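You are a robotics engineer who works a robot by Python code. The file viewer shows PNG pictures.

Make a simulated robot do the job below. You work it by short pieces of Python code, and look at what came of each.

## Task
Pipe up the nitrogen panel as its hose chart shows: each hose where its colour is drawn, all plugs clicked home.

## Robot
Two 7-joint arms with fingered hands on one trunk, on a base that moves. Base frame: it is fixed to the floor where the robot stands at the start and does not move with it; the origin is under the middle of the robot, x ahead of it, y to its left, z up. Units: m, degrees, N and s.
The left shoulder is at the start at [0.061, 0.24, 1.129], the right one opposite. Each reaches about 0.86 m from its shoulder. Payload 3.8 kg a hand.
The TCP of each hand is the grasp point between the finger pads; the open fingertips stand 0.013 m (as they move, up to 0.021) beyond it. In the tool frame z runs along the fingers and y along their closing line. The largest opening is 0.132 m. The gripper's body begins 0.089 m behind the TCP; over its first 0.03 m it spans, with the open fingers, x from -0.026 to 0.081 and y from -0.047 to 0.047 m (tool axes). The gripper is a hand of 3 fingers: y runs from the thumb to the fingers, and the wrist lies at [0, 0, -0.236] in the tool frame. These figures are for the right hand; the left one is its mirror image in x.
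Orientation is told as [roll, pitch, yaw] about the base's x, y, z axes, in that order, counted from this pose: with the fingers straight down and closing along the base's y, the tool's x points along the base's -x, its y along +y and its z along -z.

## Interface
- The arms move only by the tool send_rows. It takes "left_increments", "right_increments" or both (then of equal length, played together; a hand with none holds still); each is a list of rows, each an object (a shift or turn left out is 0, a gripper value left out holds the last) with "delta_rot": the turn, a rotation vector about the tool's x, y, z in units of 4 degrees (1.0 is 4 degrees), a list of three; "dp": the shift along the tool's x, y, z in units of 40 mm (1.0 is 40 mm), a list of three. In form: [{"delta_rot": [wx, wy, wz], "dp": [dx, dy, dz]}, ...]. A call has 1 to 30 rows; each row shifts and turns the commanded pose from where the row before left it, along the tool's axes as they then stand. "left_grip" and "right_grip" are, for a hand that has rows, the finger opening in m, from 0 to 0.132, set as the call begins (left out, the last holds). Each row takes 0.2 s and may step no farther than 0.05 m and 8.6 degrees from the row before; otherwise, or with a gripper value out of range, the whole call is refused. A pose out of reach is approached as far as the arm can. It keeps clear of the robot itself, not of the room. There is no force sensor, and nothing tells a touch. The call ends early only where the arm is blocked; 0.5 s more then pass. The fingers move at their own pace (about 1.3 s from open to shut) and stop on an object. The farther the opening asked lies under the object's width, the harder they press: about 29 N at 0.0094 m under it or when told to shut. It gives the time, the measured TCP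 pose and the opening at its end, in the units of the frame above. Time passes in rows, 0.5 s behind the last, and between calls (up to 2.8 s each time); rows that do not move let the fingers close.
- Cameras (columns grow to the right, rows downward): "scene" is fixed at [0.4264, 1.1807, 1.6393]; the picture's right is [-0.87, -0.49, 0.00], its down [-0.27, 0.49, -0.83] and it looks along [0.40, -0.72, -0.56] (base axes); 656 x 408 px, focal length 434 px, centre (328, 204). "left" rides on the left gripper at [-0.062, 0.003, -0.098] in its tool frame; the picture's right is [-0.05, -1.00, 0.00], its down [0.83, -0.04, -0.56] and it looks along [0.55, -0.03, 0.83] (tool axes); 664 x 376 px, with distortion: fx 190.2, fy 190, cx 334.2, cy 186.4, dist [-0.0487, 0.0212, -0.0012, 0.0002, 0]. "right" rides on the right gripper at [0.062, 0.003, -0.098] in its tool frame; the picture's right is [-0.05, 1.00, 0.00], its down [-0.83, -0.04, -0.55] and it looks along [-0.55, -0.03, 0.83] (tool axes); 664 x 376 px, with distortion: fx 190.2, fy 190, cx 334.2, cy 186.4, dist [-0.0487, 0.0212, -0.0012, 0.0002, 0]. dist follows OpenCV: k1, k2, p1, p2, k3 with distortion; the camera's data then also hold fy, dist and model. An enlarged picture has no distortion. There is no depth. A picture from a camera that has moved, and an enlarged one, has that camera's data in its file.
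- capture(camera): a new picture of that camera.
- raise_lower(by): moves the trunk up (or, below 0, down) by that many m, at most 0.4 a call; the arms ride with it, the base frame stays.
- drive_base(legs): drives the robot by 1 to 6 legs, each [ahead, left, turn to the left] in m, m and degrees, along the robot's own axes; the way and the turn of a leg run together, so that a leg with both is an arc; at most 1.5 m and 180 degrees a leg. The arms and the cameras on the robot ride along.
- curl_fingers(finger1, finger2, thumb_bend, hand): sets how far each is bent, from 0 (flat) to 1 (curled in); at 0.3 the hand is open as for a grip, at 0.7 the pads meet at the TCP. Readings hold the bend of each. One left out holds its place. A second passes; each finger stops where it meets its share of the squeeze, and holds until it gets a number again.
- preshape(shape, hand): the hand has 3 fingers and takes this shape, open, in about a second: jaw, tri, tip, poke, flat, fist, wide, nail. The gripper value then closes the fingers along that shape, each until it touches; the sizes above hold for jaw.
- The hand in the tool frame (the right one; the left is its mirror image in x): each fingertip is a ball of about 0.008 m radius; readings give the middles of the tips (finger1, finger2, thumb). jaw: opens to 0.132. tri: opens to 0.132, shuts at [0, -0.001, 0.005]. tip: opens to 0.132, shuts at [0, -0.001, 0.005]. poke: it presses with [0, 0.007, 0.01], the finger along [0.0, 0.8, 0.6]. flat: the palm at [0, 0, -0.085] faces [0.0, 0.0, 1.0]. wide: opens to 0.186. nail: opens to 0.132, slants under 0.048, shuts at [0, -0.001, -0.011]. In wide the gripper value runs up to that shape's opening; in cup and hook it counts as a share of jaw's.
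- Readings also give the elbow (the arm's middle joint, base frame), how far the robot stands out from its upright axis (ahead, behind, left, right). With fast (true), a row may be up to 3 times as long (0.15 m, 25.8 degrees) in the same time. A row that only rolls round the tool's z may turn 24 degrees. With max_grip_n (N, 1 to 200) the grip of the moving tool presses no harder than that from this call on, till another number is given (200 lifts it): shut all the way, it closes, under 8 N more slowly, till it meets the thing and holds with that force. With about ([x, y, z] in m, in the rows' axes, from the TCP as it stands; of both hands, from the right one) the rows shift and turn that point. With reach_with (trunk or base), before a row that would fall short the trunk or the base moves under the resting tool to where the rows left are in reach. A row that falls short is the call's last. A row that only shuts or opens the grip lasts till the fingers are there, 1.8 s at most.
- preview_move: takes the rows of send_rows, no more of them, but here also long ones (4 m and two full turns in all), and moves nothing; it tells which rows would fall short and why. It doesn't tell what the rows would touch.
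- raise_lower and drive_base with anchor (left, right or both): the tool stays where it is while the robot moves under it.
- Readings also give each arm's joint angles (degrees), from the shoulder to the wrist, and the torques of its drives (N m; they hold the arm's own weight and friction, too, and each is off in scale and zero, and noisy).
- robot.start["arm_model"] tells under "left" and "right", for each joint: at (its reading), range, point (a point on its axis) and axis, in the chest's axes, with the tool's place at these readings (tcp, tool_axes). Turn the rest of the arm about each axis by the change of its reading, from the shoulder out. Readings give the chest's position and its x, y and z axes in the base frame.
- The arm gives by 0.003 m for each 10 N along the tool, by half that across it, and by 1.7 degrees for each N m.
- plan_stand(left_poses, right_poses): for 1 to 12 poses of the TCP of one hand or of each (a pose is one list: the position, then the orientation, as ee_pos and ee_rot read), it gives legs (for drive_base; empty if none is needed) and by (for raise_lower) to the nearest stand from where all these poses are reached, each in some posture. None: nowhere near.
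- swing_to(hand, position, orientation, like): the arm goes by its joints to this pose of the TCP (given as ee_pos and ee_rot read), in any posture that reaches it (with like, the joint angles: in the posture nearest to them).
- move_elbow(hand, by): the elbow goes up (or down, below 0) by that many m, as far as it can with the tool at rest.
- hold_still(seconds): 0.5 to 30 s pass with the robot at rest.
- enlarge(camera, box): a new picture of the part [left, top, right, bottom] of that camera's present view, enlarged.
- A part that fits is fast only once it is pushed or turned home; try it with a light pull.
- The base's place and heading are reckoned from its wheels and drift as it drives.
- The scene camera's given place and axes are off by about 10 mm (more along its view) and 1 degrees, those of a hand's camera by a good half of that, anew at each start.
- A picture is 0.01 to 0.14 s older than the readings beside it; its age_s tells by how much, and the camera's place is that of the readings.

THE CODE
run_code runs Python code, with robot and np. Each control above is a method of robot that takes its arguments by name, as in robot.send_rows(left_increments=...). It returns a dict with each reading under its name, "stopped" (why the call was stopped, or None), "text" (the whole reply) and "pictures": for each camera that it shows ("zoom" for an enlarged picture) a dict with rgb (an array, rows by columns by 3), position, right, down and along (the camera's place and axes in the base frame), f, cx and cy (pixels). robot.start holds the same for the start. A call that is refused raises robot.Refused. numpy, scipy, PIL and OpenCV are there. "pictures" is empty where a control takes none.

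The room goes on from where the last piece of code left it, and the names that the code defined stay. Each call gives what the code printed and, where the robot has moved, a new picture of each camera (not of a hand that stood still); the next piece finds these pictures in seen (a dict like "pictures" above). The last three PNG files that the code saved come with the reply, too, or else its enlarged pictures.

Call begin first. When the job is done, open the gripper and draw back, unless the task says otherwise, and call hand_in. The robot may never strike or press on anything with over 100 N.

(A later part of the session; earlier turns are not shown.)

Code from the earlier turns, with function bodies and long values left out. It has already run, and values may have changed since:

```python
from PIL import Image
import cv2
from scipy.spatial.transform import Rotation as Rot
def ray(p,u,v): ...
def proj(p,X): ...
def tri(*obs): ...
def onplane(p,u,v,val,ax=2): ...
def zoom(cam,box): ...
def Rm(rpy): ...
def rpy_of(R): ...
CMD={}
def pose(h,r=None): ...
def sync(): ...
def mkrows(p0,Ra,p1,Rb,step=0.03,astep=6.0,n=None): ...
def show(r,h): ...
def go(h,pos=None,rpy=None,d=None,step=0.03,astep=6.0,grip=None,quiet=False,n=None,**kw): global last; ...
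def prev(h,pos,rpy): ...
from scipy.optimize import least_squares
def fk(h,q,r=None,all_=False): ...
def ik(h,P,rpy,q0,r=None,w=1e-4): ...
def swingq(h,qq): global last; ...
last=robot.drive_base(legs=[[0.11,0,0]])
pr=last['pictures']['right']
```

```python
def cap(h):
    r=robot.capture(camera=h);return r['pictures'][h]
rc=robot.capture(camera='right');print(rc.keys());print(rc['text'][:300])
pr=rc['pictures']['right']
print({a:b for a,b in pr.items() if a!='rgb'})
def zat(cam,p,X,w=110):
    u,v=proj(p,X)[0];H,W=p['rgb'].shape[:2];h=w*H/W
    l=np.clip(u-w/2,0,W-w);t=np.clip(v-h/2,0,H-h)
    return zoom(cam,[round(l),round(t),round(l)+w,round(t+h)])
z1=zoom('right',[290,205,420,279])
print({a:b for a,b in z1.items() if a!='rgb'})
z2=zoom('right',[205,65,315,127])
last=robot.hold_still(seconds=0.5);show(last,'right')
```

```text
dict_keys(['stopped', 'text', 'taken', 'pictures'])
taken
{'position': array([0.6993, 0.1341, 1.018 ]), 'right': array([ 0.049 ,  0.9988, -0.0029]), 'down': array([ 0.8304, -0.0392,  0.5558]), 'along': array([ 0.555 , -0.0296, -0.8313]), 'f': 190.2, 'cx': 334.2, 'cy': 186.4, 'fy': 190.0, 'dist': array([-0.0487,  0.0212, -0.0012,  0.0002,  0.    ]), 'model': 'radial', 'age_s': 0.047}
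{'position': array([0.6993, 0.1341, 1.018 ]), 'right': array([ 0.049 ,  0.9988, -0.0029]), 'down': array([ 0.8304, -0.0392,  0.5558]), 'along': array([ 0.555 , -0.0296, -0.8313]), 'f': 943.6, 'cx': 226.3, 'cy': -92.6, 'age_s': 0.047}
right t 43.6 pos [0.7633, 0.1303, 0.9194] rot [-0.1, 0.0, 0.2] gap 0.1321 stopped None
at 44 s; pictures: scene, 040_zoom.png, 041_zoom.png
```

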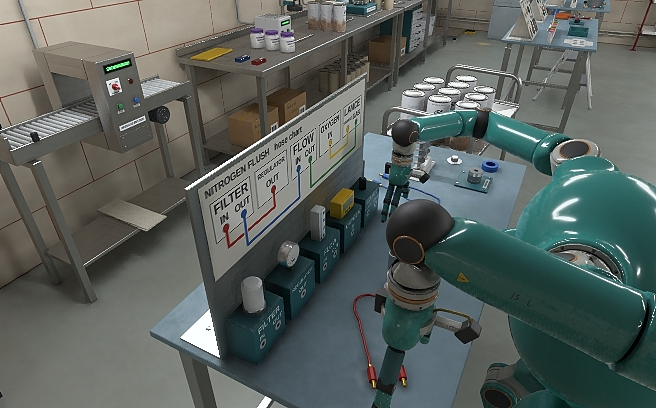

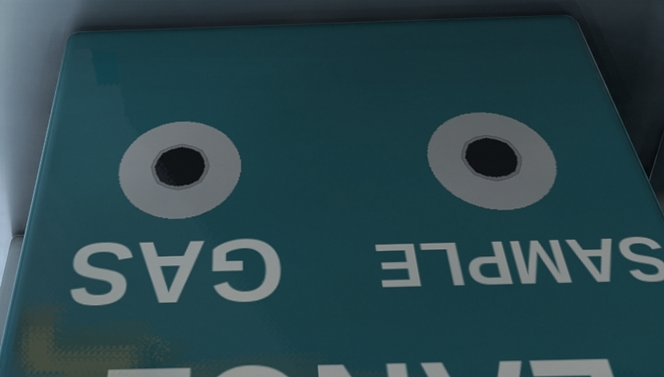

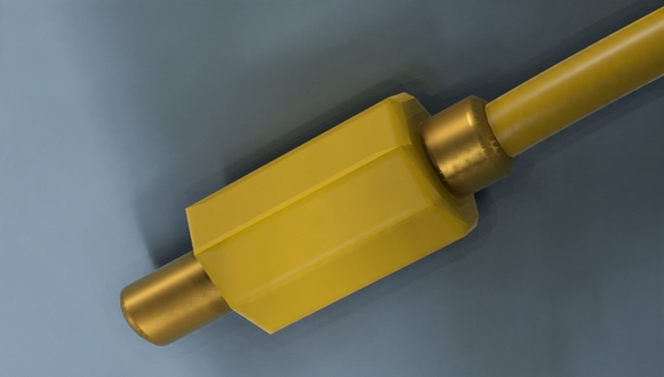

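```python
def rays(p,uv):
    uv=np.asarray(uv,float).reshape(-1,2)
    x=(uv[:,0]-p['cx'])/p['f'];y=(uv[:,1]-p['cy'])/p['f']
    return np.array(p['along'])[None]+x[:,None]*np.array(p['right'])[None]+y[:,None]*np.array(p['down'])[None]
def find_port(z,Xg,xf=None):
    """outer edge of the grey ring, back-projected on the face plane, circle fit"""
    im=z['rgb'].astype(float);xf=Xg[0] if xf is None else xf
    g=cv2.GaussianBlur(im,(0,0),1.0);red=g[...,0];ratio=(g[...,0]+1)/(g[...,1]+1)
    m=((ratio>0.72)&(red>38)).astype(np.uint8)
    cs,hi=cv2.findContours(m,cv2.RETR_CCOMP,cv2.CHAIN_APPROX_NONE)
    best=None;o=np.array(z['position'])
    for c in cs:
        if len(c)<80: continue
        d=rays(z,c[:,0]);P=o+d*((xf-o[0])/d[:,0])[:,None];Y=P[:,1:]
        A=np.c_[2*Y,np.ones(len(Y))];s=np.linalg.lstsq(A,(Y**2).sum(1),rcond=None)[0]
        rad=np.sqrt(s[2]+s[:2]@s[:2]);res=(np.linalg.norm(Y-s[:2],axis=1)-rad).std()
        dist=np.linalg.norm(s[:2]-Xg[1:])
        if 0.008<rad<0.014 and res<0.0004 and dist<0.02 and (best is None or dist<best[0]): best=(dist,s[:2],rad,res)
    if best is None: return None
    X=np.r_[xf,best[1]];return X,best[2],best[3]
PORT={'gas':np.array([0.85,0.117,0.875]),'sample':np.array([0.85,0.176,0.875]),'oxy':np.array([0.85,0.285,0.875])}
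OBS={'right':[],'left':[]}
def camR(p): return np.stack([p['right'],p['down'],p['along']],1)
def observe(h,names):
    p=cap(h);out=[]
    for n in names:
        u,v=proj(p,PORT[n])[0]
        if not(60<u<600 and 30<v<345): continue
        z=zat(h,p,PORT[n],110);f=find_port(z,PORT[n])
        if f is None: continue
        c=camR(z).T@(f[0]-z['position'])
        OBS[h].append(dict(n=n,xy=c[:2]/c[2],pos=np.array(z['position']),R=camR(z),rad=f[1]/np.linalg.norm(c),t=last['time']));out.append((n,f[0].round(4).tolist(),round(f[1],4)))
    print('  ',out)
observe('right',['gas','sample'])
for P,o in [([0.76,0.15,0.96],[0,0,0]),([0.75,0.20,0.92],[0,0,-30]),([0.75,0.10,0.92],[0,0,30]),([0.76,0.15,0.91],[0,-22,0])]:
    go('right',P,o);observe('right',['gas','sample','oxy'])
```

```text
[('gas', [0.85, 0.1169, 0.8874], np.float64(0.0125)), ('sample', [0.85, 0.1799, 0.8876], np.float64(0.0126))]
right t 44.4 pos [0.7616, 0.1502, 0.9606] rot [-0.1, 0.0, 0.2] gap 0.1321 stopped None
   err mm [1.6 0.2 0.6] deg [-0.1    -0.0002  0.2   ] q [96.7, 58.7, -57.9, 104.3, 93.0, -100.3, -22.7]
   [('gas', [0.85, 0.115, 0.8814], np.float64(0.0125)), ('sample', [0.85, 0.1779, 0.8813], np.float64(0.0126))]
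right t 45.7 pos [0.751, 0.1993, 0.9185] rot [0.0, -0.5, -30.2] gap 0.1321 stopped None
   err mm [ 1.  -0.7 -1.5] deg [-0.2508 -0.4326 -0.2   ] q [95.1, 50.9, -61.1, 104.5, 87.8, -97.6, 13.9]
   [('gas', [0.85, 0.1053, 0.8857], np.float64(0.0125)), ('sample', [0.85, 0.1682, 0.8864], np.float64(0.0125))]
right t 48.1 pos [0.7521, 0.0991, 0.9185] rot [-0.1, -0.3, 30.1] gap 0.1321 stopped None
   err mm [ 2.1 -0.9 -1.5] deg [ 0.0637 -0.3098  0.0997] q [89.7, 66.7, -58.2, 109.3, 90.7, -95.2, -57.3]
   [('gas', [0.85, 0.1235, 0.8871], np.float64(0.0124)), ('sample', [0.85, 0.1864, 0.8868], np.float64(0.0126))]
right t 50.1 pos [0.7631, 0.1495, 0.9096] rot [-0.1, -22.0, 0.2] gap 0.1321 stopped None
   err mm [ 3.1 -0.5 -0.4] deg [-0.0927 -0.0002  0.1625] q [87.5, 63.0, -60.4, 125.1, 66.0, -90.1, -9.7]
   [('sample', [0.85, 0.1767, 0.8926], np.float64(0.0123))]
at 50 s; pictures: scene, right, 064_zoom.png, 065_zoom.png, 066_zoom.png
```

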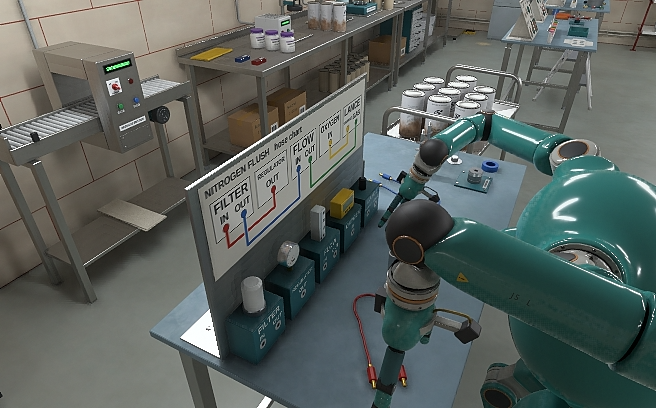

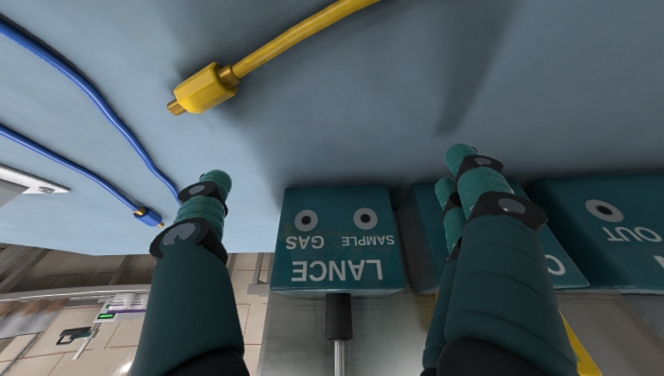

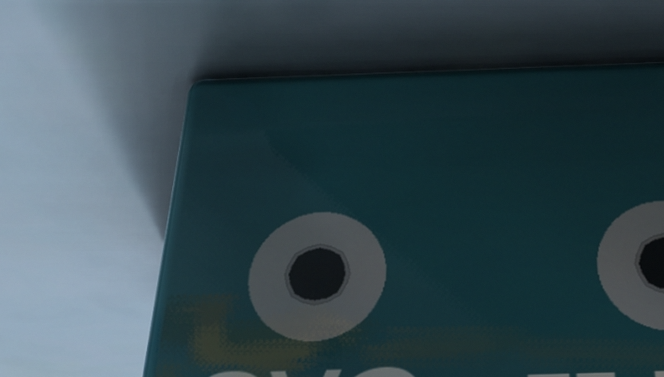

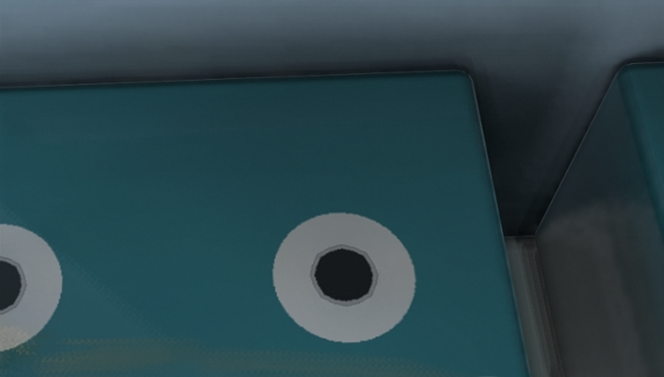

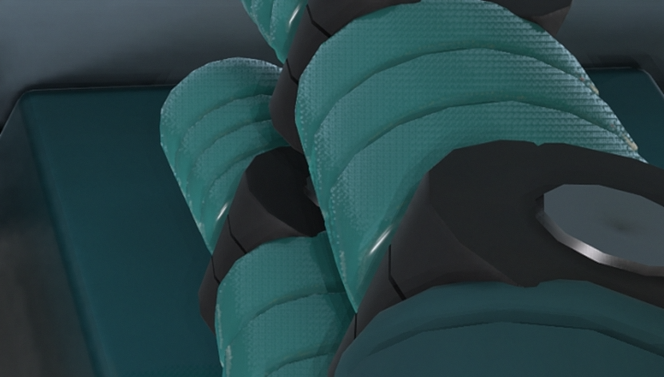

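```python
CAL={'right':np.zeros(6),'left':np.zeros(6)}
RING=[0.011]
def bundle(hs,names=None,fixports=False,verbose=True):
    obs=[(h,o) for h in hs for o in OBS[h]];names=sorted({o['n'] for h,o in obs})
    x0=np.r_[np.concatenate([CAL[h] for h in hs]),np.concatenate([PORT[n] for n in names]),RING[0]]
    k=6*len(hs)
    def f(x):
        res=[]
        for h,o in obs:
            c=x[6*hs.index(h):6*hs.index(h)+6];X=x[k+3*names.index(o['n']):][:3]
            R=o['R']@Rot.from_rotvec(c[3:]).as_matrix();pos=o['pos']+o['R']@c[:3]
            v=R.T@(X-pos);res+=list((v[:2]/v[2]-o['xy'])*v[2]/0.0004)
            res.append((o['rad']*np.linalg.norm(v)-x[-1])/0.00015)
        for i in range(len(hs)): res+=list(x[6*i:6*i+3]/0.006)+list(x[6*i+3:6*i+6]/0.012)
        return np.array(res)
    s=least_squares(f,x0,x_scale=0.001,loss='soft_l1');x=s.x
    sd=np.sqrt(np.diag(np.linalg.inv(s.jac.T@s.jac)))
    for i,h in enumerate(hs):
        CAL[h]=x[6*i:6*i+6];print(h,'cal mm',CAL[h][:3]*1e3,'deg',np.degrees(CAL[h][3:]),'sd',sd[6*i:6*i+3]*1e3,np.degrees(sd[6*i+3:6*i+6]))
    for i,n in enumerate(names): PORT[n]=x[k+3*i:k+3*i+3];print(n,PORT[n],sd[k+3*i:k+3*i+3]*1e3)
    RING[0]=x[-1];rr=s.fun[:3*len(obs)].reshape(-1,3)
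    print('ring',x[-1],'rms mm',np.sqrt((rr**2).mean(0))*[0.4,0.4,0.15],'n',len(obs))
    if verbose: print((rr[:,:2]*0.4).round(2).tolist())
bundle(['right'])
```

```text
right cal mm [ 1.212  -2.0098  1.382 ] deg [-0.69   -0.2494 -0.4154] sd [2.1195 2.8366 2.0145] [0.5771 0.5496 0.446 ]
gas [0.8352 0.1194 0.8994] [0.6135 0.7159 2.4221]
sample [0.8345 0.1757 0.8996] [0.5677 0.7225 2.2185]
ring 0.011223767887288858 rms mm [0.2492 0.2936 0.0373] n 9
[[0.02, -0.55], [-0.37, -0.62], [-0.09, -0.01], [0.02, 0.07], [0.15, 0.18], [-0.06, 0.12], [-0.05, 0.12], [-0.06, 0.12], [0.61, 0.09]]
at 50 s; pictures: none, as the robot has not moved
```

```python
def find_port(z,Xg,xf=None):
    im=z['rgb'].astype(float);xf=Xg[0] if xf is None else xf
    g=cv2.GaussianBlur(im,(0,0),1.0);red=g[...,0];o=np.array(z['position'])
    best=None
    for th in (25,32,40,50,62,76,92):
        m=((red>th)).astype(np.uint8)
        cs,hi=cv2.findContours(m,cv2.RETR_CCOMP,cv2.CHAIN_APPROX_NONE)
        for c in cs:
            if len(c)<80: continue
            d=rays(z,c[:,0]);P=o+d*((xf-o[0])/d[:,0])[:,None];Y=P[:,1:]
            A=np.c_[2*Y,np.ones(len(Y))];s=np.linalg.lstsq(A,(Y**2).sum(1),rcond=None)[0]
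            rad=np.sqrt(s[2]+s[:2]@s[:2]);res=(np.linalg.norm(Y-s[:2],axis=1)-rad).std()
            dist=np.linalg.norm(s[:2]-Xg[1:])
            if 0.008<rad<0.014 and res<0.0004 and dist<0.022:
                gy,gx=np.gradient(red);sc=np.hypot(gx,gy)[c[:,0,1],c[:,0,0]].mean()
                if best is None or sc>best[0]: best=(sc,s[:2],rad,res)
    if best is None: return None
    return np.r_[xf,best[1]],best[2],best[3]
PORT['oxy']=np.array([0.834,0.283,0.90])
for P,o in [([0.74,0.15,0.95],[0,-35,0]),([0.74,0.15,0.95],[25,-10,0]),([0.74,0.15,0.95],[-25,-10,0]),([0.76,0.15,0.99],[0,12,0]),([0.75,0.24,0.95],[0,0,-45]),([0.74,0.27,1.0],[0,0,0]),([0.75,0.22,0.94],[0,0,40]),([0.75,0.06,0.94],[0,0,50]),([0.79,0.147,0.92],[0,0,0]),([0.68,0.2,1.0],[0,-10,0])]:
    if not go('right',P,o,quiet=True): break
    observe('right',['gas','sample','oxy'])
bundle(['right'])
```

```text
[('gas', [0.8352, 0.1188, 0.8985], np.float64(0.0113)), ('sample', [0.8345, 0.1757, 0.8991], np.float64(0.0114))]
   [('gas', [0.8352, 0.1192, 0.8987], np.float64(0.0113)), ('sample', [0.8345, 0.1761, 0.8992], np.float64(0.0114)), ('oxy', [0.834, 0.2851, 0.8994], np.float64(0.0114))]
   [('gas', [0.8352, 0.1185, 0.8979], np.float64(0.0113)), ('sample', [0.8345, 0.1755, 0.8988], np.float64(0.0113))]
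   [('gas', [0.8352, 0.1186, 0.8986], np.float64(0.0114)), ('sample', [0.8345, 0.1752, 0.8999], np.float64(0.0113))]
   [('gas', [0.8352, 0.1164, 0.8978], np.float64(0.0114)), ('sample', [0.8345, 0.174, 0.8991], np.float64(0.0114)), ('oxy', [0.834, 0.2825, 0.9008], np.float64(0.0112))]
   [('sample', [0.8345, 0.1724, 0.8935], np.float64(0.0115)), ('oxy', [0.834, 0.2826, 0.8942], np.float64(0.0115))]
   [('gas', [0.8352, 0.1177, 0.898], np.float64(0.0113)), ('oxy', [0.834, 0.2827, 0.8982], np.float64(0.0113))]
   [('gas', [0.8352, 0.1171, 0.8996], np.float64(0.0112)), ('sample', [0.8345, 0.1728, 0.8998], np.float64(0.0113)), ('oxy', [0.834, 0.2797, 0.8991], np.float64(0.0111))]
   [('gas', [0.8352, 0.1164, 0.897], np.float64(0.0115)), ('sample', [0.8345, 0.174, 0.8979], np.float64(0.0115))]
   [('gas', [0.8352, 0.1168, 0.8969], np.float64(0.0113)), ('sample', [0.8345, 0.1737, 0.8976], np.float64(0.0113)), ('oxy', [0.834, 0.2819, 0.8982], np.float64(0.0114))]
right cal mm [-1.8536 -1.3535  0.9701] deg [-0.5795  0.3505 -0.8685] sd [0.7197 0.7622 0.5845] [0.1538 0.1714 0.1677]
gas [0.8357 0.1186 0.8997] [0.393  0.3403 0.7067]
oxy [0.8327 0.2822 0.8996] [0.5168 0.4373 0.8659]
sample [0.8342 0.1748 0.8999] [0.3517 0.3703 0.6772]
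ring 0.011248977915903898 rms mm [0.6599 0.6143 0.0534] n 33
[[0.12, -0.45], [-0.44, -0.69], [-0.18, 0.07], [-0.14, -0.02], [0.13, 0.45], [-0.23, 0.24], [-0.22, -0.14], [-0.2, -0.25], [0.67, 0.12], [0.33, -0.12], [0.14, 0.12], [-0.52, -0.06], [-0.72, -0.14], [-1.21, 0.12], [-0.54, 0.92], [-0.71, 0.69], [-0.27, -0.24], [-0.28, -0.63], [0.61, -0.45], [0.15, -0.46], [-0.29, -0.22], [-0.06, 1.17], [-0.01, 1.39], [-0.84, -0.86], [0.14, -0.35], [0.38, 0.08], [0.58, 0.14], [0.09, 0.33], [2.16, 1.64], [1.79, 1.42], [0.48, -0.2], [0.44, -0.22], [0.43, -0.01]]
at 68 s; pictures: scene, right, 115_zoom.png, 116_zoom.png, 117_zoom.png
```

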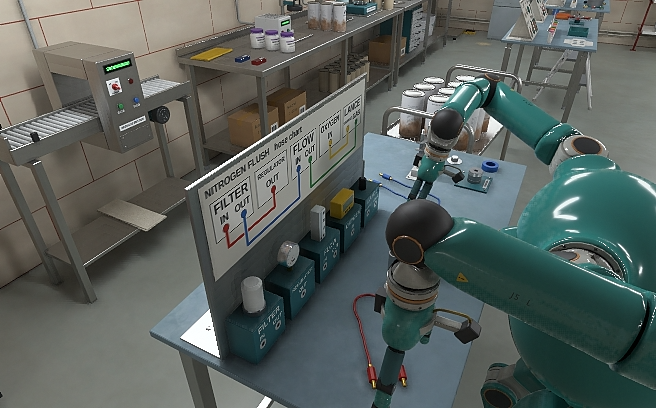

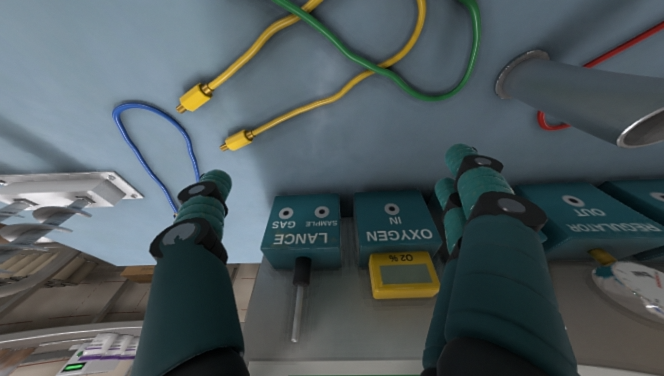

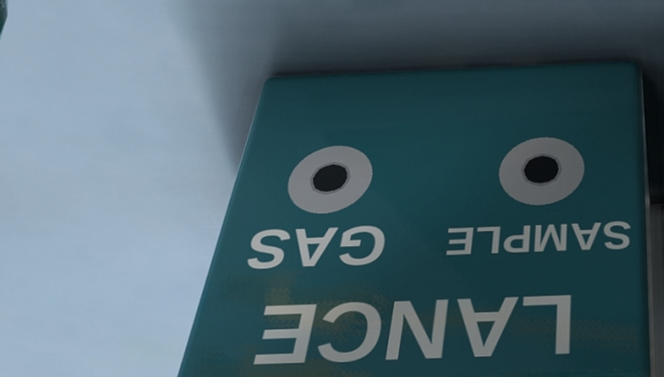

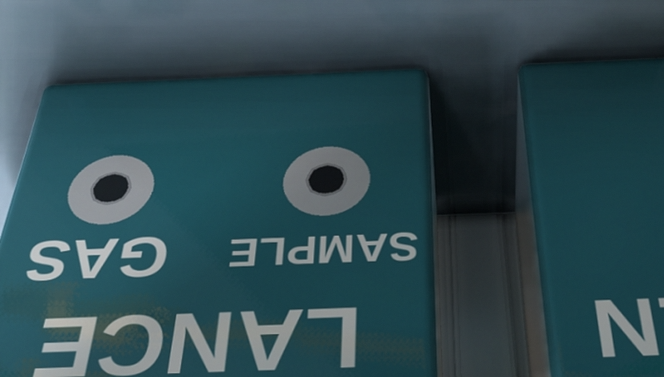

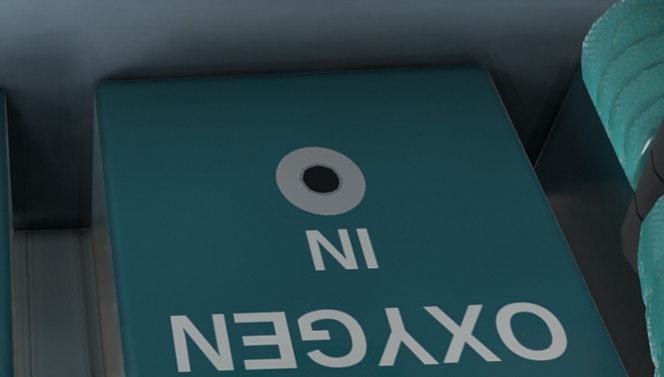

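```python
def corr(p,h):
    R=camR(p);c=CAL[h];R2=R@Rot.from_rotvec(c[3:]).as_matrix()
    q=dict(p);q['position']=np.array(p['position'])+R@c[:3];q['right'],q['down'],q['along']=R2.T
    return q
def still(s=0.5):
    global last
    last=robot.hold_still(seconds=s)
def look(h,X,w=110):
    p=corr(cap(h),h);return corr(zat(h,p,X,w),h)
go('right',[0.735,0.075,0.915],[0,0,-65]);still(1)
YA=np.array([0.722,0.075,0.86])
za=look('right',YA,110)
go('right',[0.735,0.075,0.915],[0,0,0]);still(1)
zb=look('right',YA,110)
go('right',[0.68,0.075,0.915],[0,-10,20]);still(1)
zc=look('right',YA,110)
```

```text
right t 71.0 pos [0.7387, 0.0738, 0.9163] rot [0.0, -0.1, -64.7] gap 0.1321 stopped None
   err mm [ 3.7 -1.2  1.3] deg [-0.0905 -0.0425  0.3   ] q [100.5, 74.4, -78.3, 112.5, 96.1, -82.3, 35.1]
right t 74.6 pos [0.7361, 0.0745, 0.9151] rot [0.0, 0.0, 0.0] gap 0.1321 stopped None
   err mm [ 1.1 -0.5  0.1] deg [0. 0. 0.] q [99.2, 74.7, -76.0, 113.0, 95.8, -83.3, -29.3]
right t 76.8 pos [0.6819, 0.0757, 0.9148] rot [-0.3, -10.0, 20.4] gap 0.1321 stopped None
   err mm [ 1.9  0.7 -0.2] deg [-0.2773 -0.102   0.3479] q [95.2, 85.0, -74.7, 133.4, 86.3, -74.3, -38.2]
at 78 s; pictures: scene, right, 122_zoom.png, 126_zoom.png, 130_zoom.png
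```

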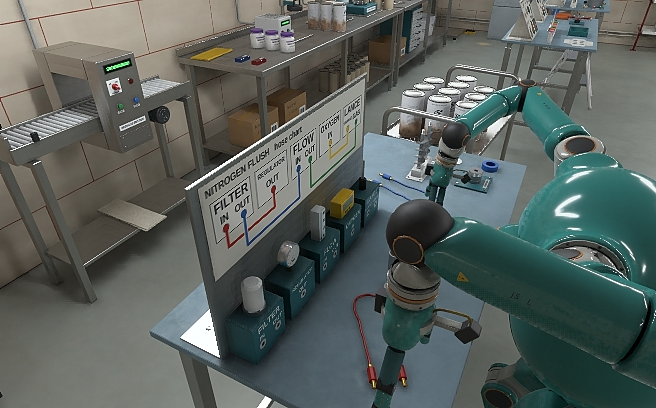

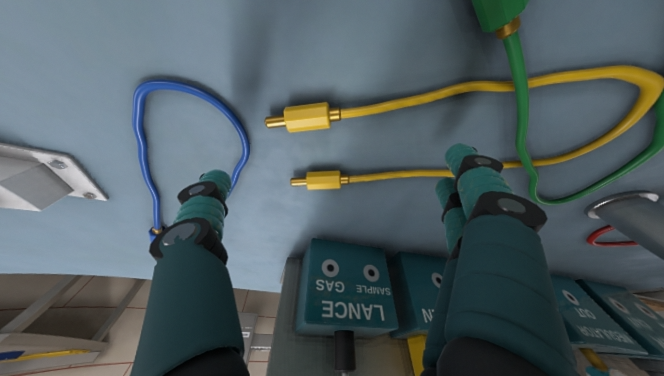

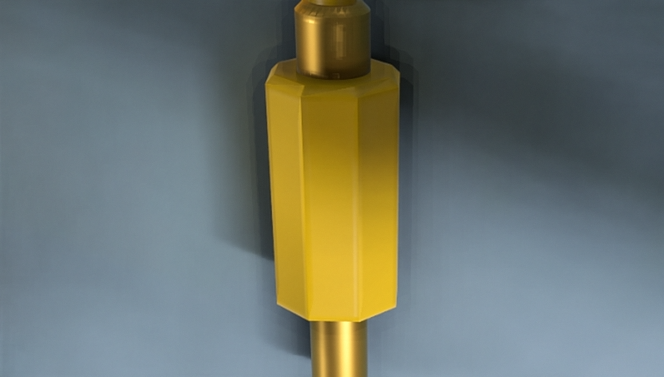

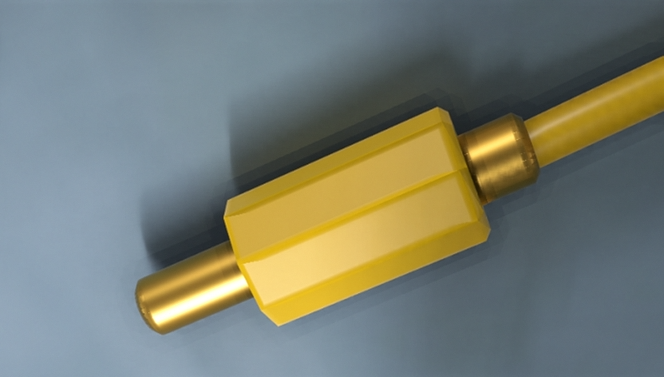

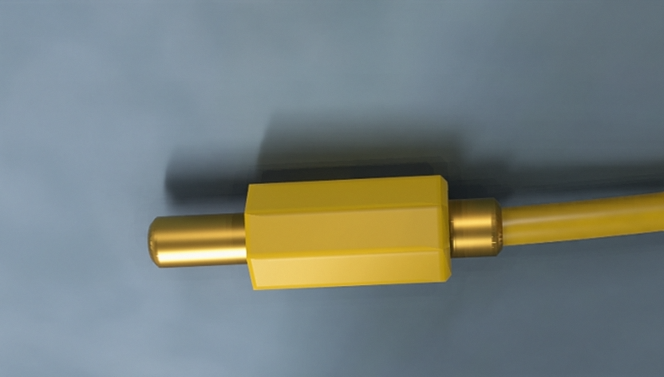

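```python
pts={}
for n,a,b,c in [('f-',(309,321),(243,262),(250,257)),('f+',(360,321),(265,303),(253,290)),('r-',(301,96),(460,173),(446,250)),('r+',(358,96),(477,220),(449,281))]:
    X,e=tri((za,*a),(zb,*b),(zc,*c));pts[n]=X;print(n,X,e*1e3)
print('len',np.linalg.norm(pts['f-']-pts['r-']),'flat',np.linalg.norm(pts['f-']-pts['f+']),np.linalg.norm(pts['r-']-pts['r+']))
X,e=tri((zb,146,310),(zc,150,242));print('tip',X,e*1e3)
X2,e=tri((zb,530,141),(zc,500,226));print('ferrule end',X2,e*1e3)
f=(pts['f-']+pts['f+'])/2;rr=(pts['r-']+pts['r+'])/2;ax=(f-rr)/np.linalg.norm(f-rr);print(ax,np.degrees(np.arctan2(ax[1],ax[0])),(X-f)@ax,(X2-rr)@ax)
for z_,w in ((za,134),(za,55),(zc,51)):
    print(w/z_['f']*((np.array([0.722,0.075,0.862])-z_['position'])@z_['along']))
```

```text
f- [0.7244 0.0637 0.8776] [0.1755 0.3005 0.1407]
f+ [0.7305 0.066  0.8775] [0.3393 0.2194 0.4503]
r- [0.714  0.0905 0.8778] [0.5511 0.8768 0.3539]
r+ [0.72   0.0929 0.8775] [0.5047 0.9246 0.4661]
len 0.02868830602840434 flat 0.006450820323961235 0.006473384681251517
tip [0.7344 0.0492 0.8689] [0.0319 0.0319]
ferrule end [0.7135 0.0994 0.8698] [0.2067 0.2067]
[ 0.3624 -0.932  -0.0022] -68.75010758875551 0.01708086296175312 -0.008402836907386795
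0.018268900210399033
0.007498429190835424
0.00806701970086949
at 78 s; pictures: none, as the robot has not moved
```

```python
go('right',[0.70,0.10,0.98],[0,0,0],grip=0.017);still(1)
print(last['right_fingertips'],last['right_finger_gap'],last['right_bend'])
a=zoom('right',[234,110,454,280])
last=robot.preshape(shape='tip',hand='right');print(last['right_fingertips'])
go('right',grip=0.017,quiet=True);still(1.5)
print('tip',last['right_fingertips'],last['right_finger_gap'],last['right_bend'])
a=zoom('right',[234,110,454,280])
last=robot.preshape(shape='tri',hand='right');print(last['right_fingertips'])
go('right',grip=0.017,quiet=True);still(1.5)
print('tri',last['right_fingertips'],last['right_finger_gap'],last['right_bend'])
a=zoom('right',[234,110,454,280])
```

```text
right t 79.0 pos [0.7002, 0.0988, 0.9802] rot [-0.1, -0.3, 0.2] gap 0.071 stopped None
   err mm [ 0.2 -1.2  0.2] deg [-0.0995 -0.3002  0.1997] q [104.9, 75.6, -71.5, 119.3, 102.6, -89.4, -22.3]
[[0.0115, 0.0082, 0.0033], [-0.0123, 0.0091, 0.0029], [0.0009, -0.0101, 0.0006]] 0.0145 [0.7, 0.7, 0.66]
[[0.0122, 0.0719, 0.0056], [-0.0113, 0.0723, 0.0068], [0.0004, -0.0741, 0.0042]]
tip [[0.0129, 0.0157, 0.0056], [-0.012, 0.0163, 0.0054], [-0.0002, -0.0182, 0.0042]] 0.0182 [0.65, 0.65, 0.65]
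[[0.0119, 0.0715, 0.0056], [-0.0127, 0.0725, 0.0062], [-0.0004, -0.0724, 0.0046]]
tri [[0.0124, 0.0163, 0.0055], [-0.0117, 0.017, 0.0044], [-0.0011, -0.0178, 0.0039]] 0.0167 [0.65, 0.65, 0.65]
at 90 s; pictures: scene, right, 134_zoom.png, 138_zoom.png, 142_zoom.png
```

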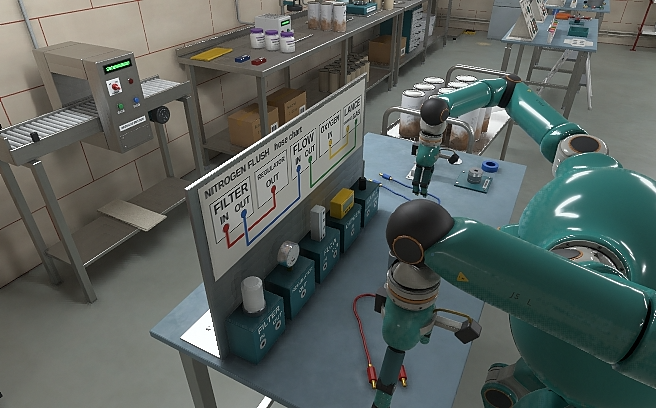

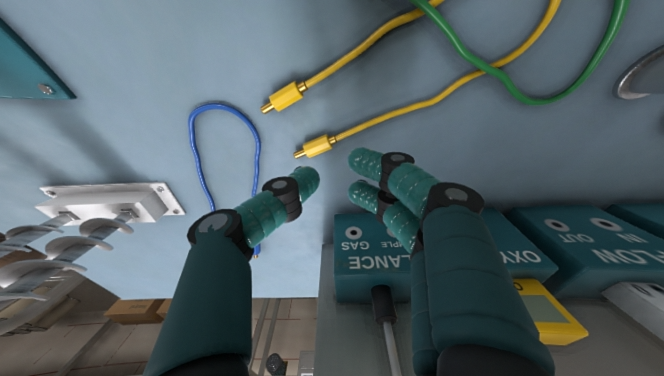

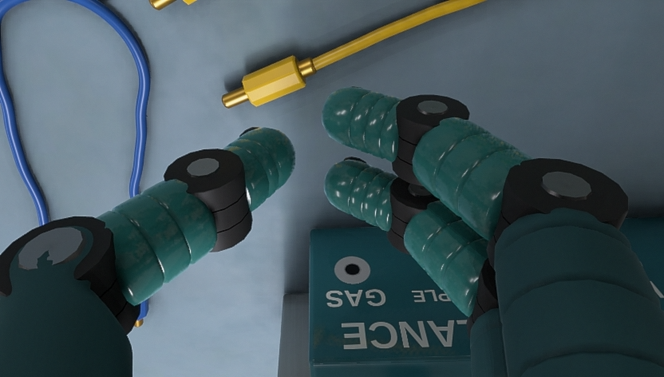

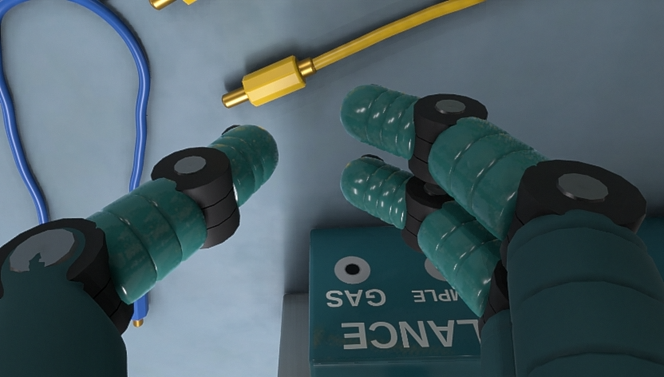

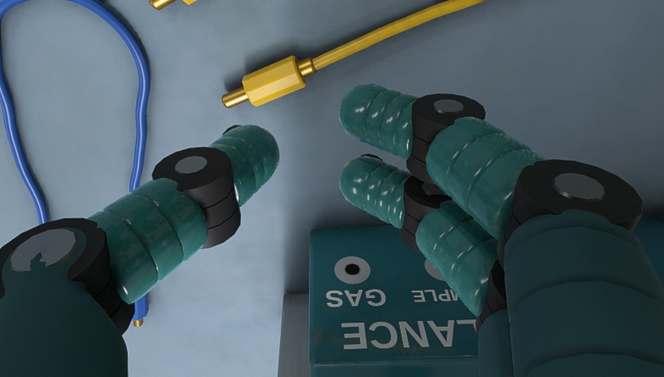

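```python
from scipy.spatial import ConvexHull
from scipy.ndimage import map_coordinates
last=robot.preshape(shape='jaw',hand='right')
DIM=dict(W=0.0166,L=0.030,rp=0.0039,Lp=0.0175,ch=0.0012,tr=0.0013)
def pframe(x):
    # x: front-face centre (3), yaw, pitch (nose up +), roll, rad
    return Rot.from_euler('ZYX',[x[3],-x[4],x[5]]).as_matrix()
def pmodel(D):
    a=np.radians(22.5+45*np.arange(8));Rc=D['W']/2/np.cos(np.radians(22.5))
    ring=lambda xx,r,a:np.c_[np.full(len(a),xx),r*np.cos(a),r*np.sin(a)]
    body=np.r_[ring(0,Rc,a),ring(-D['L']+D['ch'],Rc,a),ring(-D['L'],Rc-D['ch'],a)]
    b=np.linspace(0,2*np.pi,32,endpoint=False)
    pin=np.r_[ring(0,D['rp'],b),ring(D['Lp']-D['tr'],D['rp'],b),ring(D['Lp']-D['tr']*0.3,D['rp']-D['tr']*0.3,b),ring(D['Lp'],D['rp']-D['tr'],b)]
    return body,pin
def pj(p,X):
    X=np.atleast_2d(X)-p['position'];w=X@p['along']
    return np.c_[X@p['right']/w*p['f']+p['cx'],X@p['down']/w*p['f']+p['cy']]
def feat(im,col):
    g=cv2.GaussianBlur(im.astype(float),(0,0),0.8);r,gg,b=g[...,0],g[...,1],g[...,2];s=r+gg+b+40
    return {'yellow':(r-b)/s,'brass':(r-b)/s,'red':(r-gg)/s,'green':(gg-b)/s*1.5,'blue':(b-gg)/s*1.5}[col]
def samples(p,x,D):
    body,pin=pmodel(D);R=pframe(x);out=[]
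    ub=pj(p,body@R.T+x[:3]);up=pj(p,pin@R.T+x[:3]);hb=ConvexHull(ub);hp=ConvexHull(up)
    ins=lambda h,u,m:(h.equations[:,:2]@u+h.equations[:,2]).max()<m
    for kind,U,h,other in((0,ub,hb,hp),(1,up,hp,hb)):
        v=h.vertices
        for i,j in zip(v,np.roll(v,-1)):
            e=U[j]-U[i];L=np.linalg.norm(e);n=np.array([e[1],-e[0]])/L
            k=max(1,int(L/4))
            if L<1.0: continue
            for t in (np.arange(k)+0.5)/k:
                u=U[i]+t*e
                if ins(other,u,4): continue
                out.append((kind,i,j,t,n,u))
    return out
def fitplug(views,col,x0,prior,D=None,fitdim=False,radii=(22,12,6,4,3),save=None):
    D=dict(D or DIM);x=np.array(x0,float);x0=x.copy();keys=['W','L','rp','Lp'] if fitdim else []
    F=[(feat(p['rgb'],col),feat(p['rgb'],'brass')) for p in views]
    for rad in radii:
        M=[]
        for p,Fp in zip(views,F):
            m=[];H,W=Fp[0].shape
            for kind,i,j,t,n,u in samples(p,x,D):
                if not(3<u[0]<W-4 and 3<u[1]<H-4): continue
                s=np.arange(-rad-1.5,rad+1.51,0.5);q=u+s[:,None]*n
                v=map_coordinates(Fp[kind],[q[:,1],q[:,0]],order=1,mode='nearest');g=v[:-4]-v[4:];k=g.argmax()
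                if g[k]<0.045 or k==0 or k==len(g)-1: continue
                ww=np.clip(g[max(0,k-3):k+4]-g[k]*0.5,0,None);sk=(s[2:-2][max(0,k-3):k+4]*ww).sum()/ww.sum()
                m.append((kind,i,j,t,*n,*(u+sk*n)))
            M.append(np.array(m))
        def f(y):
            xx=y[:6];DD=dict(D);DD.update(zip(keys,y[6:]));body,pin=pmodel(DD);R=pframe(xx);res=[]
            for p,m in zip(views,M):
                if len(m)==0: continue
                U=pj(p,np.r_[body,pin]@R.T+xx[:3]);off=(m[:,0]*len(body)).astype(int)
                u=U[off+m[:,1].astype(int)]*(1-m[:,3:4])+U[off+m[:,2].astype(int)]*m[:,3:4]
                res.append(((u-m[:,6:8])*m[:,4:6]).sum(1))
            return np.concatenate(res)
        sc=max(0.7,rad/5)
        def g_(y):
            r=f(y);r=np.sign(r)*sc*np.sqrt(np.log1p((r/sc)**2))
            return np.r_[r/2.0,(y[:6]-x0)/prior]
        s=least_squares(g_,np.r_[x,[D[k] for k in keys]],x_scale=np.r_[[1e-3]*3,[0.03]*3,[1e-4]*len(keys)])
        x=s.x[:6];D.update(zip(keys,s.x[6:]))
    r=f(s.x);sd=np.sqrt(np.diag(np.linalg.inv(s.jac.T@s.jac)))
    print('fit',col,'front',x[:3],'ypr',np.degrees(x[3:]).round(1),'sd',(sd[:3]*1e3).round(2),np.degrees(sd[3:6]).round(1),'n',len(r),'med px',np.median(abs(r)).round(2),{k:round(D[k],5) for k in keys})
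    if save:
        ims=[]
        for p,m in zip(views,M):
            im=np.ascontiguousarray(p['rgb']).copy()
            for sm in samples(p,x,D): cv2.circle(im,tuple(np.round(sm[5]).astype(int).tolist()),1,(255,0,255),-1)
            ims.append(im)
        w=max(i.shape[1] for i in ims);Image.fromarray(np.concatenate([np.pad(i,((0,0),(0,w-i.shape[1]),(0,0))) for i in ims],0)).save(save)
    return x,D
x0=np.r_[0.7275,0.0648,0.8692,np.radians(-68.7),0,0]
xA,D=fitplug([za,zb,zc],'yellow',x0,np.r_[.005,.005,.005,.2,.2,.3],fitdim=True,save='fit.png')
for z_ in (za,zb,zc): fitplug([z_],'yellow',xA,np.r_[.005,.005,.005,.2,.2,.3],fitdim=False,D=D)
```

```text
fit yellow front [0.7277 0.0639 0.8699] ypr [-68.1   0.1   5.7] sd [0.05 0.1  0.06] [0.1 0.2 0.8] n 467 med px 0.44 {'W': np.float64(0.01564), 'L': np.float64(0.03011), 'rp': np.float64(0.00384), 'Lp': np.float64(0.01537)}
fit yellow front [0.727  0.0656 0.8707] ypr [-68.4  -2.2   1.9] sd [0.08 0.25 0.45] [0.2 2.3 1.2] n 168 med px 0.26 {}
fit yellow front [0.7268 0.0643 0.873 ] ypr [-68.   -0.9  -2.5] sd [0.22 0.09 0.48] [0.3 0.8 5.1] n 199 med px 0.23 {}
fit yellow front [0.7263 0.064  0.8711] ypr [-69.4   1.6   6.3] sd [0.39 0.07 0.42] [0.8 0.9 1.6] n 186 med px 0.25 {}
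at 91 s; pictures: scene, right, fit.png
```

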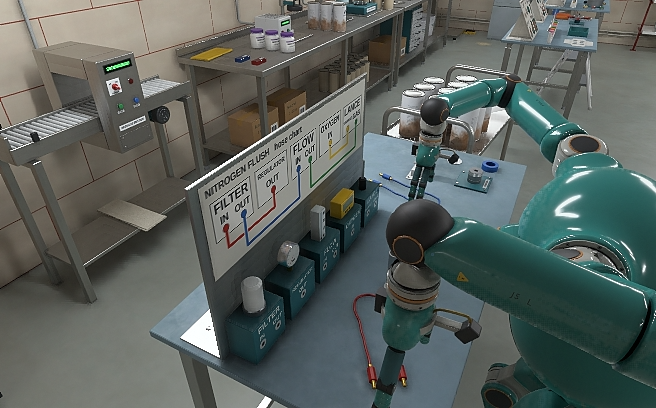

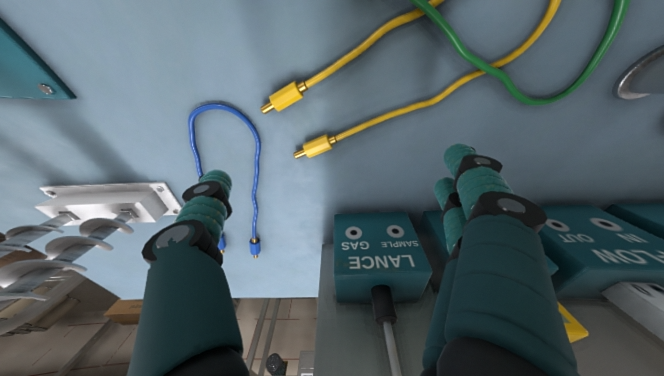

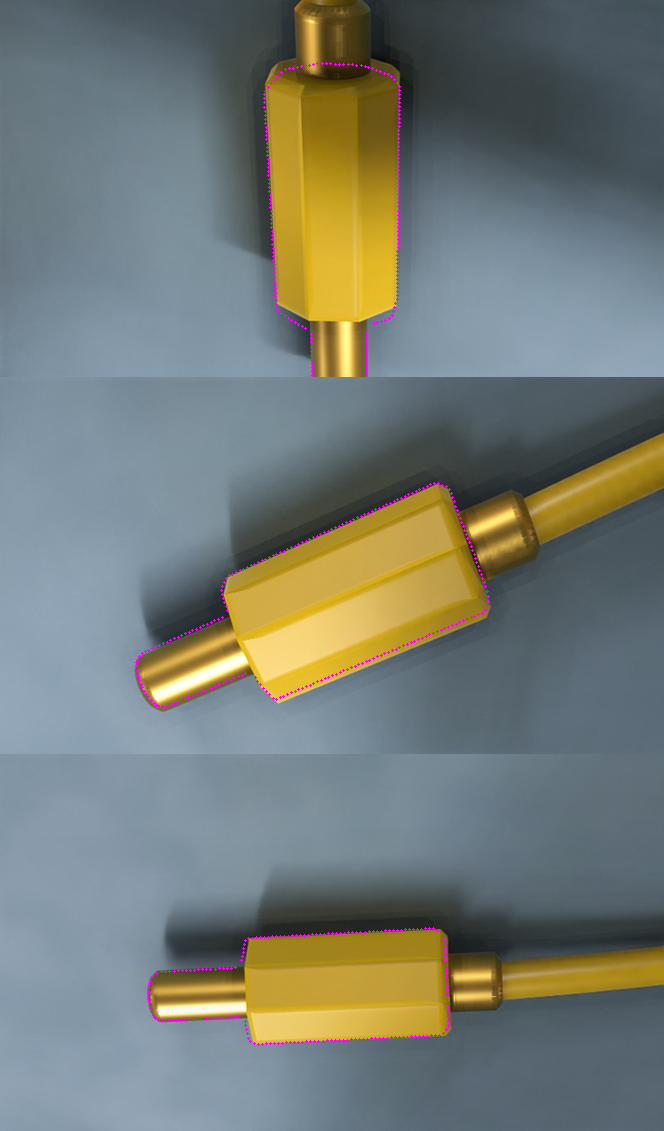

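```python
DIM.update(W=0.016,L=0.030,rp=0.004,Lp=0.016)
for z_ in (za,zb,zc): fitplug([z_],'yellow',xA,np.r_[.005,.005,.005,.2,.02,.02]*1.0)
for g in (0.06,0.04,0.032,0.026,0.02,0.016,0.010):
    go('right',grip=g,quiet=True);still(1.0);print(g,last['right_finger_gap'],last['right_fingertips'],last['right_bend'])
go('right',grip=0.03,quiet=True)
print(last['right_finger_gap'],last['right_fingertips'])
```

```text
fit yellow front [0.7276 0.0631 0.866 ] ypr [-68.2   0.1   5.3] sd [0.11 0.4  0.8 ] [0.2 1.  1.1] n 150 med px 0.29 {}
fit yellow front [0.7275 0.064  0.8711] ypr [-68.4   0.    4.2] sd [0.2  0.07 0.54] [0.3 0.7 1. ] n 217 med px 0.37 {}
fit yellow front [0.7279 0.0646 0.8692] ypr [-67.6  -0.7   4.3] sd [0.38 0.08 0.4 ] [0.6 0.6 0.8] n 190 med px 0.27 {}
0.06 0.0596 [[0.0122, 0.036, 0.0053], [-0.0115, 0.0373, 0.0053], [0.0001, -0.0396, 0.0038]] [0.52, 0.52, 0.52]
0.04 0.0404 [[0.0125, 0.0275, 0.0044], [-0.0122, 0.0276, 0.0055], [0.0002, -0.0282, 0.0041]] [0.58, 0.58, 0.58]
0.032 0.0315 [[0.0117, 0.0246, 0.0051], [-0.0119, 0.0239, 0.0048], [-0.0001, -0.0254, 0.0042]] [0.6, 0.6, 0.61]
0.026 0.0261 [[0.0128, 0.0212, 0.0052], [-0.011, 0.0207, 0.0052], [-0.0004, -0.0214, 0.0044]] [0.62, 0.62, 0.63]
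0.02 0.019 [[0.0116, 0.0181, 0.0061], [-0.0119, 0.0175, 0.0059], [-0.0007, -0.0188, 0.0039]] [0.64, 0.64, 0.64]
0.016 0.0165 [[0.012, 0.016, 0.0046], [-0.0124, 0.0166, 0.0052], [-0.0003, -0.0173, 0.0042]] [0.65, 0.65, 0.65]
0.01 0.0096 [[0.0117, 0.0131, 0.005], [-0.0124, 0.013, 0.0051], [-0.0002, -0.014, 0.0042]] [0.67, 0.67, 0.67]
0.029 [[0.0117, 0.0226, 0.0059], [-0.0127, 0.023, 0.0055], [0.0002, -0.0239, 0.0042]]
at 107 s; pictures: scene, right
```

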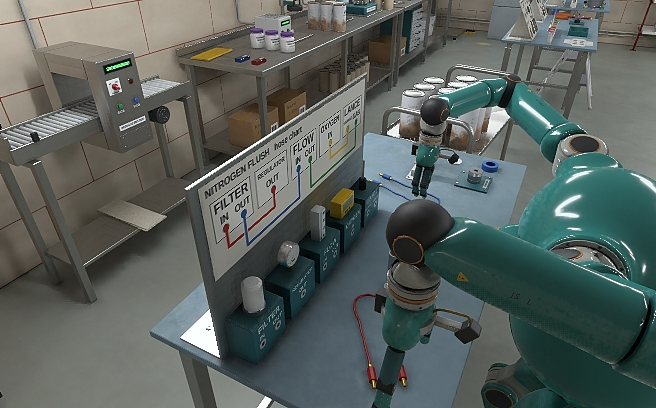

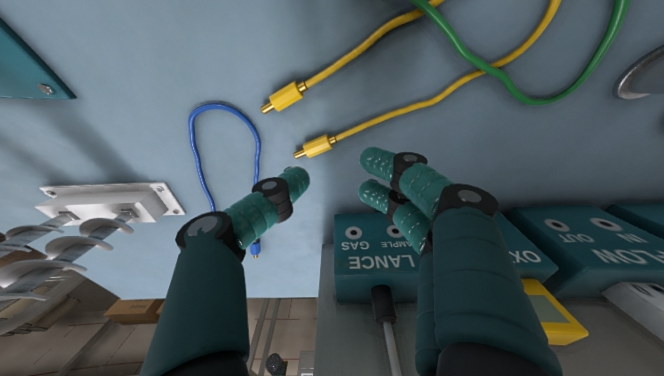

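```python
go('right',[0.60,0.37,1.07],[0,0,0],grip=0.12);still(1.0)
p1=corr(cap('right'),'right');t1=corr(zat('right',p1,[0.665,0.40,0.93],170),'right')
PORT.update(fout=np.array([0.831,0.389,0.8997]),fin=np.array([0.830,0.445,0.8997]))
go('right',[0.72,0.40,1.05],[0,0,0]);still(1.0)
observe('right',['oxy','fout','fin'])
p2=corr(cap('right'),'right');t2=corr(zat('right',p2,[0.665,0.40,0.93],200),'right')
Image.fromarray(np.concatenate([t1['rgb'],t2['rgb']],0)).save('t.png')
```

```text
right t 109.6 pos [0.6003, 0.3674, 1.0694] rot [-0.1, -0.3, 0.2] gap 0.1196 stopped None
   err mm [ 0.3 -2.6 -0.6] deg [-0.0995 -0.3002  0.1997] q [131.5, 33.3, -70.6, 104.9, 115.3, -91.5, 12.3]
right t 112.1 pos [0.7206, 0.3988, 1.0515] rot [-0.1, 0.1, 0.2] gap 0.1196 stopped None
   err mm [ 0.6 -1.2  1.5] deg [-0.1002  0.0998  0.2001] q [126.5, 25.1, -74.5, 77.4, 107.6, -94.9, -9.1]
   [('oxy', [0.8327, 0.2795, 0.8945], np.float64(0.0114)), ('fout', [0.831, 0.3888, 0.8971], np.float64(0.0114)), ('fin', [0.83, 0.4453, 0.8987], np.float64(0.0113))]
at 113 s; pictures: scene, right, t.png
```

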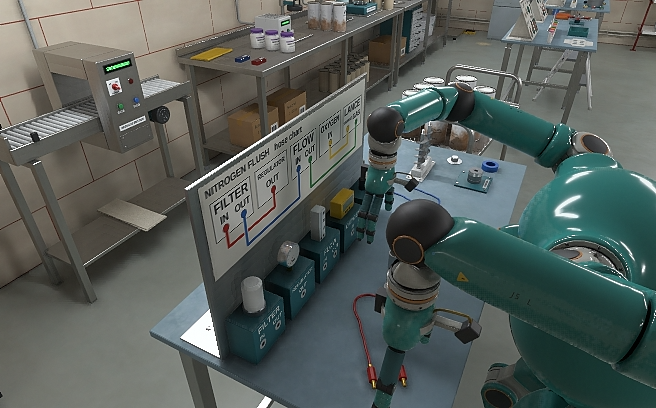

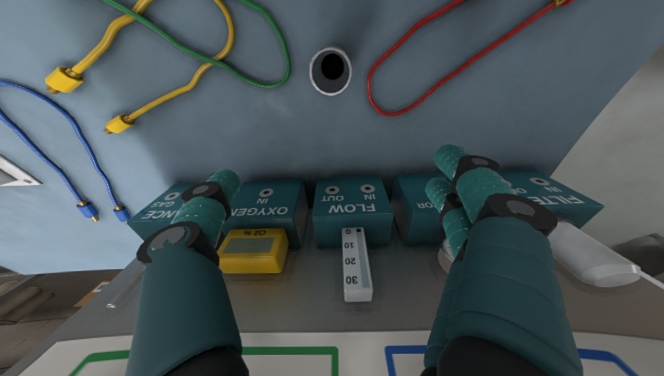

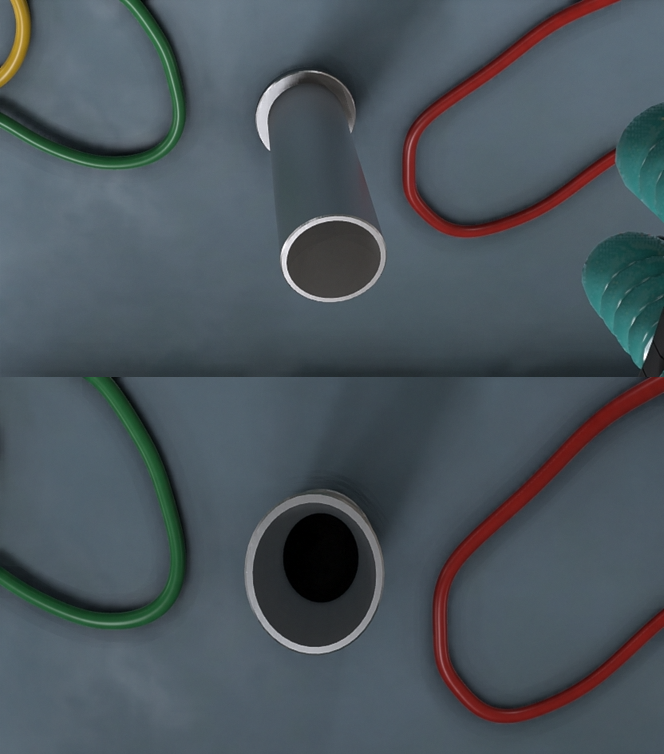

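```python
TUBE,e=tri((t1,333,259),(t2,314,572-377));print('tube top',TUBE,e,'dia',105/t1['f']*((TUBE-t1['position'])@t1['along']))
print('base',onplane(t1,306,114,0.864),'dia',100/t1['f']*((onplane(t1,306,114,0.864)-t1['position'])@t1['along']))
print('flowmeter top front',tri((p2,358,289),(p1,*proj(p1,[0.86,0.417,1.05])[0])))
ZT=0.8615;ZP=0.8695;PIT=-6.0;BACK=0.022
def hyaw(h,yaw): return yaw if h=='right' else yaw+180
def hrot(h,yaw,pit=None):
    pit=PIT if pit is None else pit
    return [0,pit,yaw] if h=='right' else [0,-pit,yaw+180]
def grasp_pose(h,x,dz=0.0013,back=None):
    yaw=np.degrees(x[3]);a=np.array([np.cos(x[3]),np.sin(x[3]),0]);o=hrot(h,yaw)
    m=np.r_[x[:2],ZP+dz]-a*(back or BACK)
    return m-Rm(o)@np.array([0,0,0.005]),o
def settle(h,P,o,tol=0.0005,tries=3,atol=0.3,quiet=True):
    """close the loop on the measured pose"""
    P=np.array(P,float);Rt=Rm(o)
    for i in range(tries):
        pm,Rme=pose(h);e=P-pm;dR=Rt@Rme.T;ang=np.degrees(np.linalg.norm(Rot.from_matrix(dR).as_rotvec()))
        if np.linalg.norm(e)<tol and ang<atol: break
        if np.linalg.norm(e)>0.008: print('large error',e);break
        go(h,CMD[h][0]+e,rpy_of(dR@CMD[h][1]) if ang>=atol else None,quiet=True)
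    pm,Rme=pose(h);print('   settled err mm',((pm-P)*1e3).round(1),np.degrees(Rot.from_matrix(Rme@Rt.T).as_rotvec()).round(1))
go('right',[0.72,0.15,1.03],[0,0,-20],quiet=True)
P,o=grasp_pose('right',xA);print(P,o)
go('right',P+[0,0,0.06],o,grip=0.036)
go('right',P+[0,0,0.025],o);settle('right',P+[0,0,0.025],o);still(0.6)
z_=look('right',xA[:3]-0.007*pframe(xA)[:,0],150)
xA,_=fitplug([z_],'yellow',np.r_[xA[:2],ZP,xA[3],0,0],np.r_[.005,.005,.0002,.2,.01,.1],save='fit.png')
```

```text
tube top [0.6634 0.3954 0.9776] [0.0001 0.0001] dia 0.03269527389539219
base [0.6631 0.3964 0.864 ] dia 0.04401460401809885
flowmeter top front (array([0.8239, 0.4128, 1.0622]), array([0.0013, 0.0013]))
[0.7192 0.0848 0.8758] [0, -6.0, np.float64(-68.08730135743028)]
right t 117.7 pos [0.7203, 0.0836, 0.9362] rot [0.0, -5.9, -67.9] gap 0.0341 stopped None
   err mm [ 1.0544 -1.1708  0.4274] deg [0.0927 0.0375 0.1873] q [111.3, 73.8, -86.1, 118.3, 96.2, -83.9, 46.1]
right t 118.5 pos [0.7203, 0.0828, 0.9004] rot [0.0, -6.0, -67.8] gap 0.0364 stopped None
   err mm [ 1.0544 -1.9708 -0.3726] deg [-0.     -0.      0.2873] q [107.3, 72.4, -87.5, 118.3, 91.8, -80.8, 47.0]
   settled err mm [-0.1  0.4  0.2] [ 0.  -0.1  0.2]
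fit yellow front [0.7269 0.0648 0.8695] ypr [-68.2  -0.5   0.2] sd [0.11 0.17 0.18] [0.2 0.4 1.7] n 133 med px 0.42 {}
at 121 s; pictures: scene, right, fit.png
```

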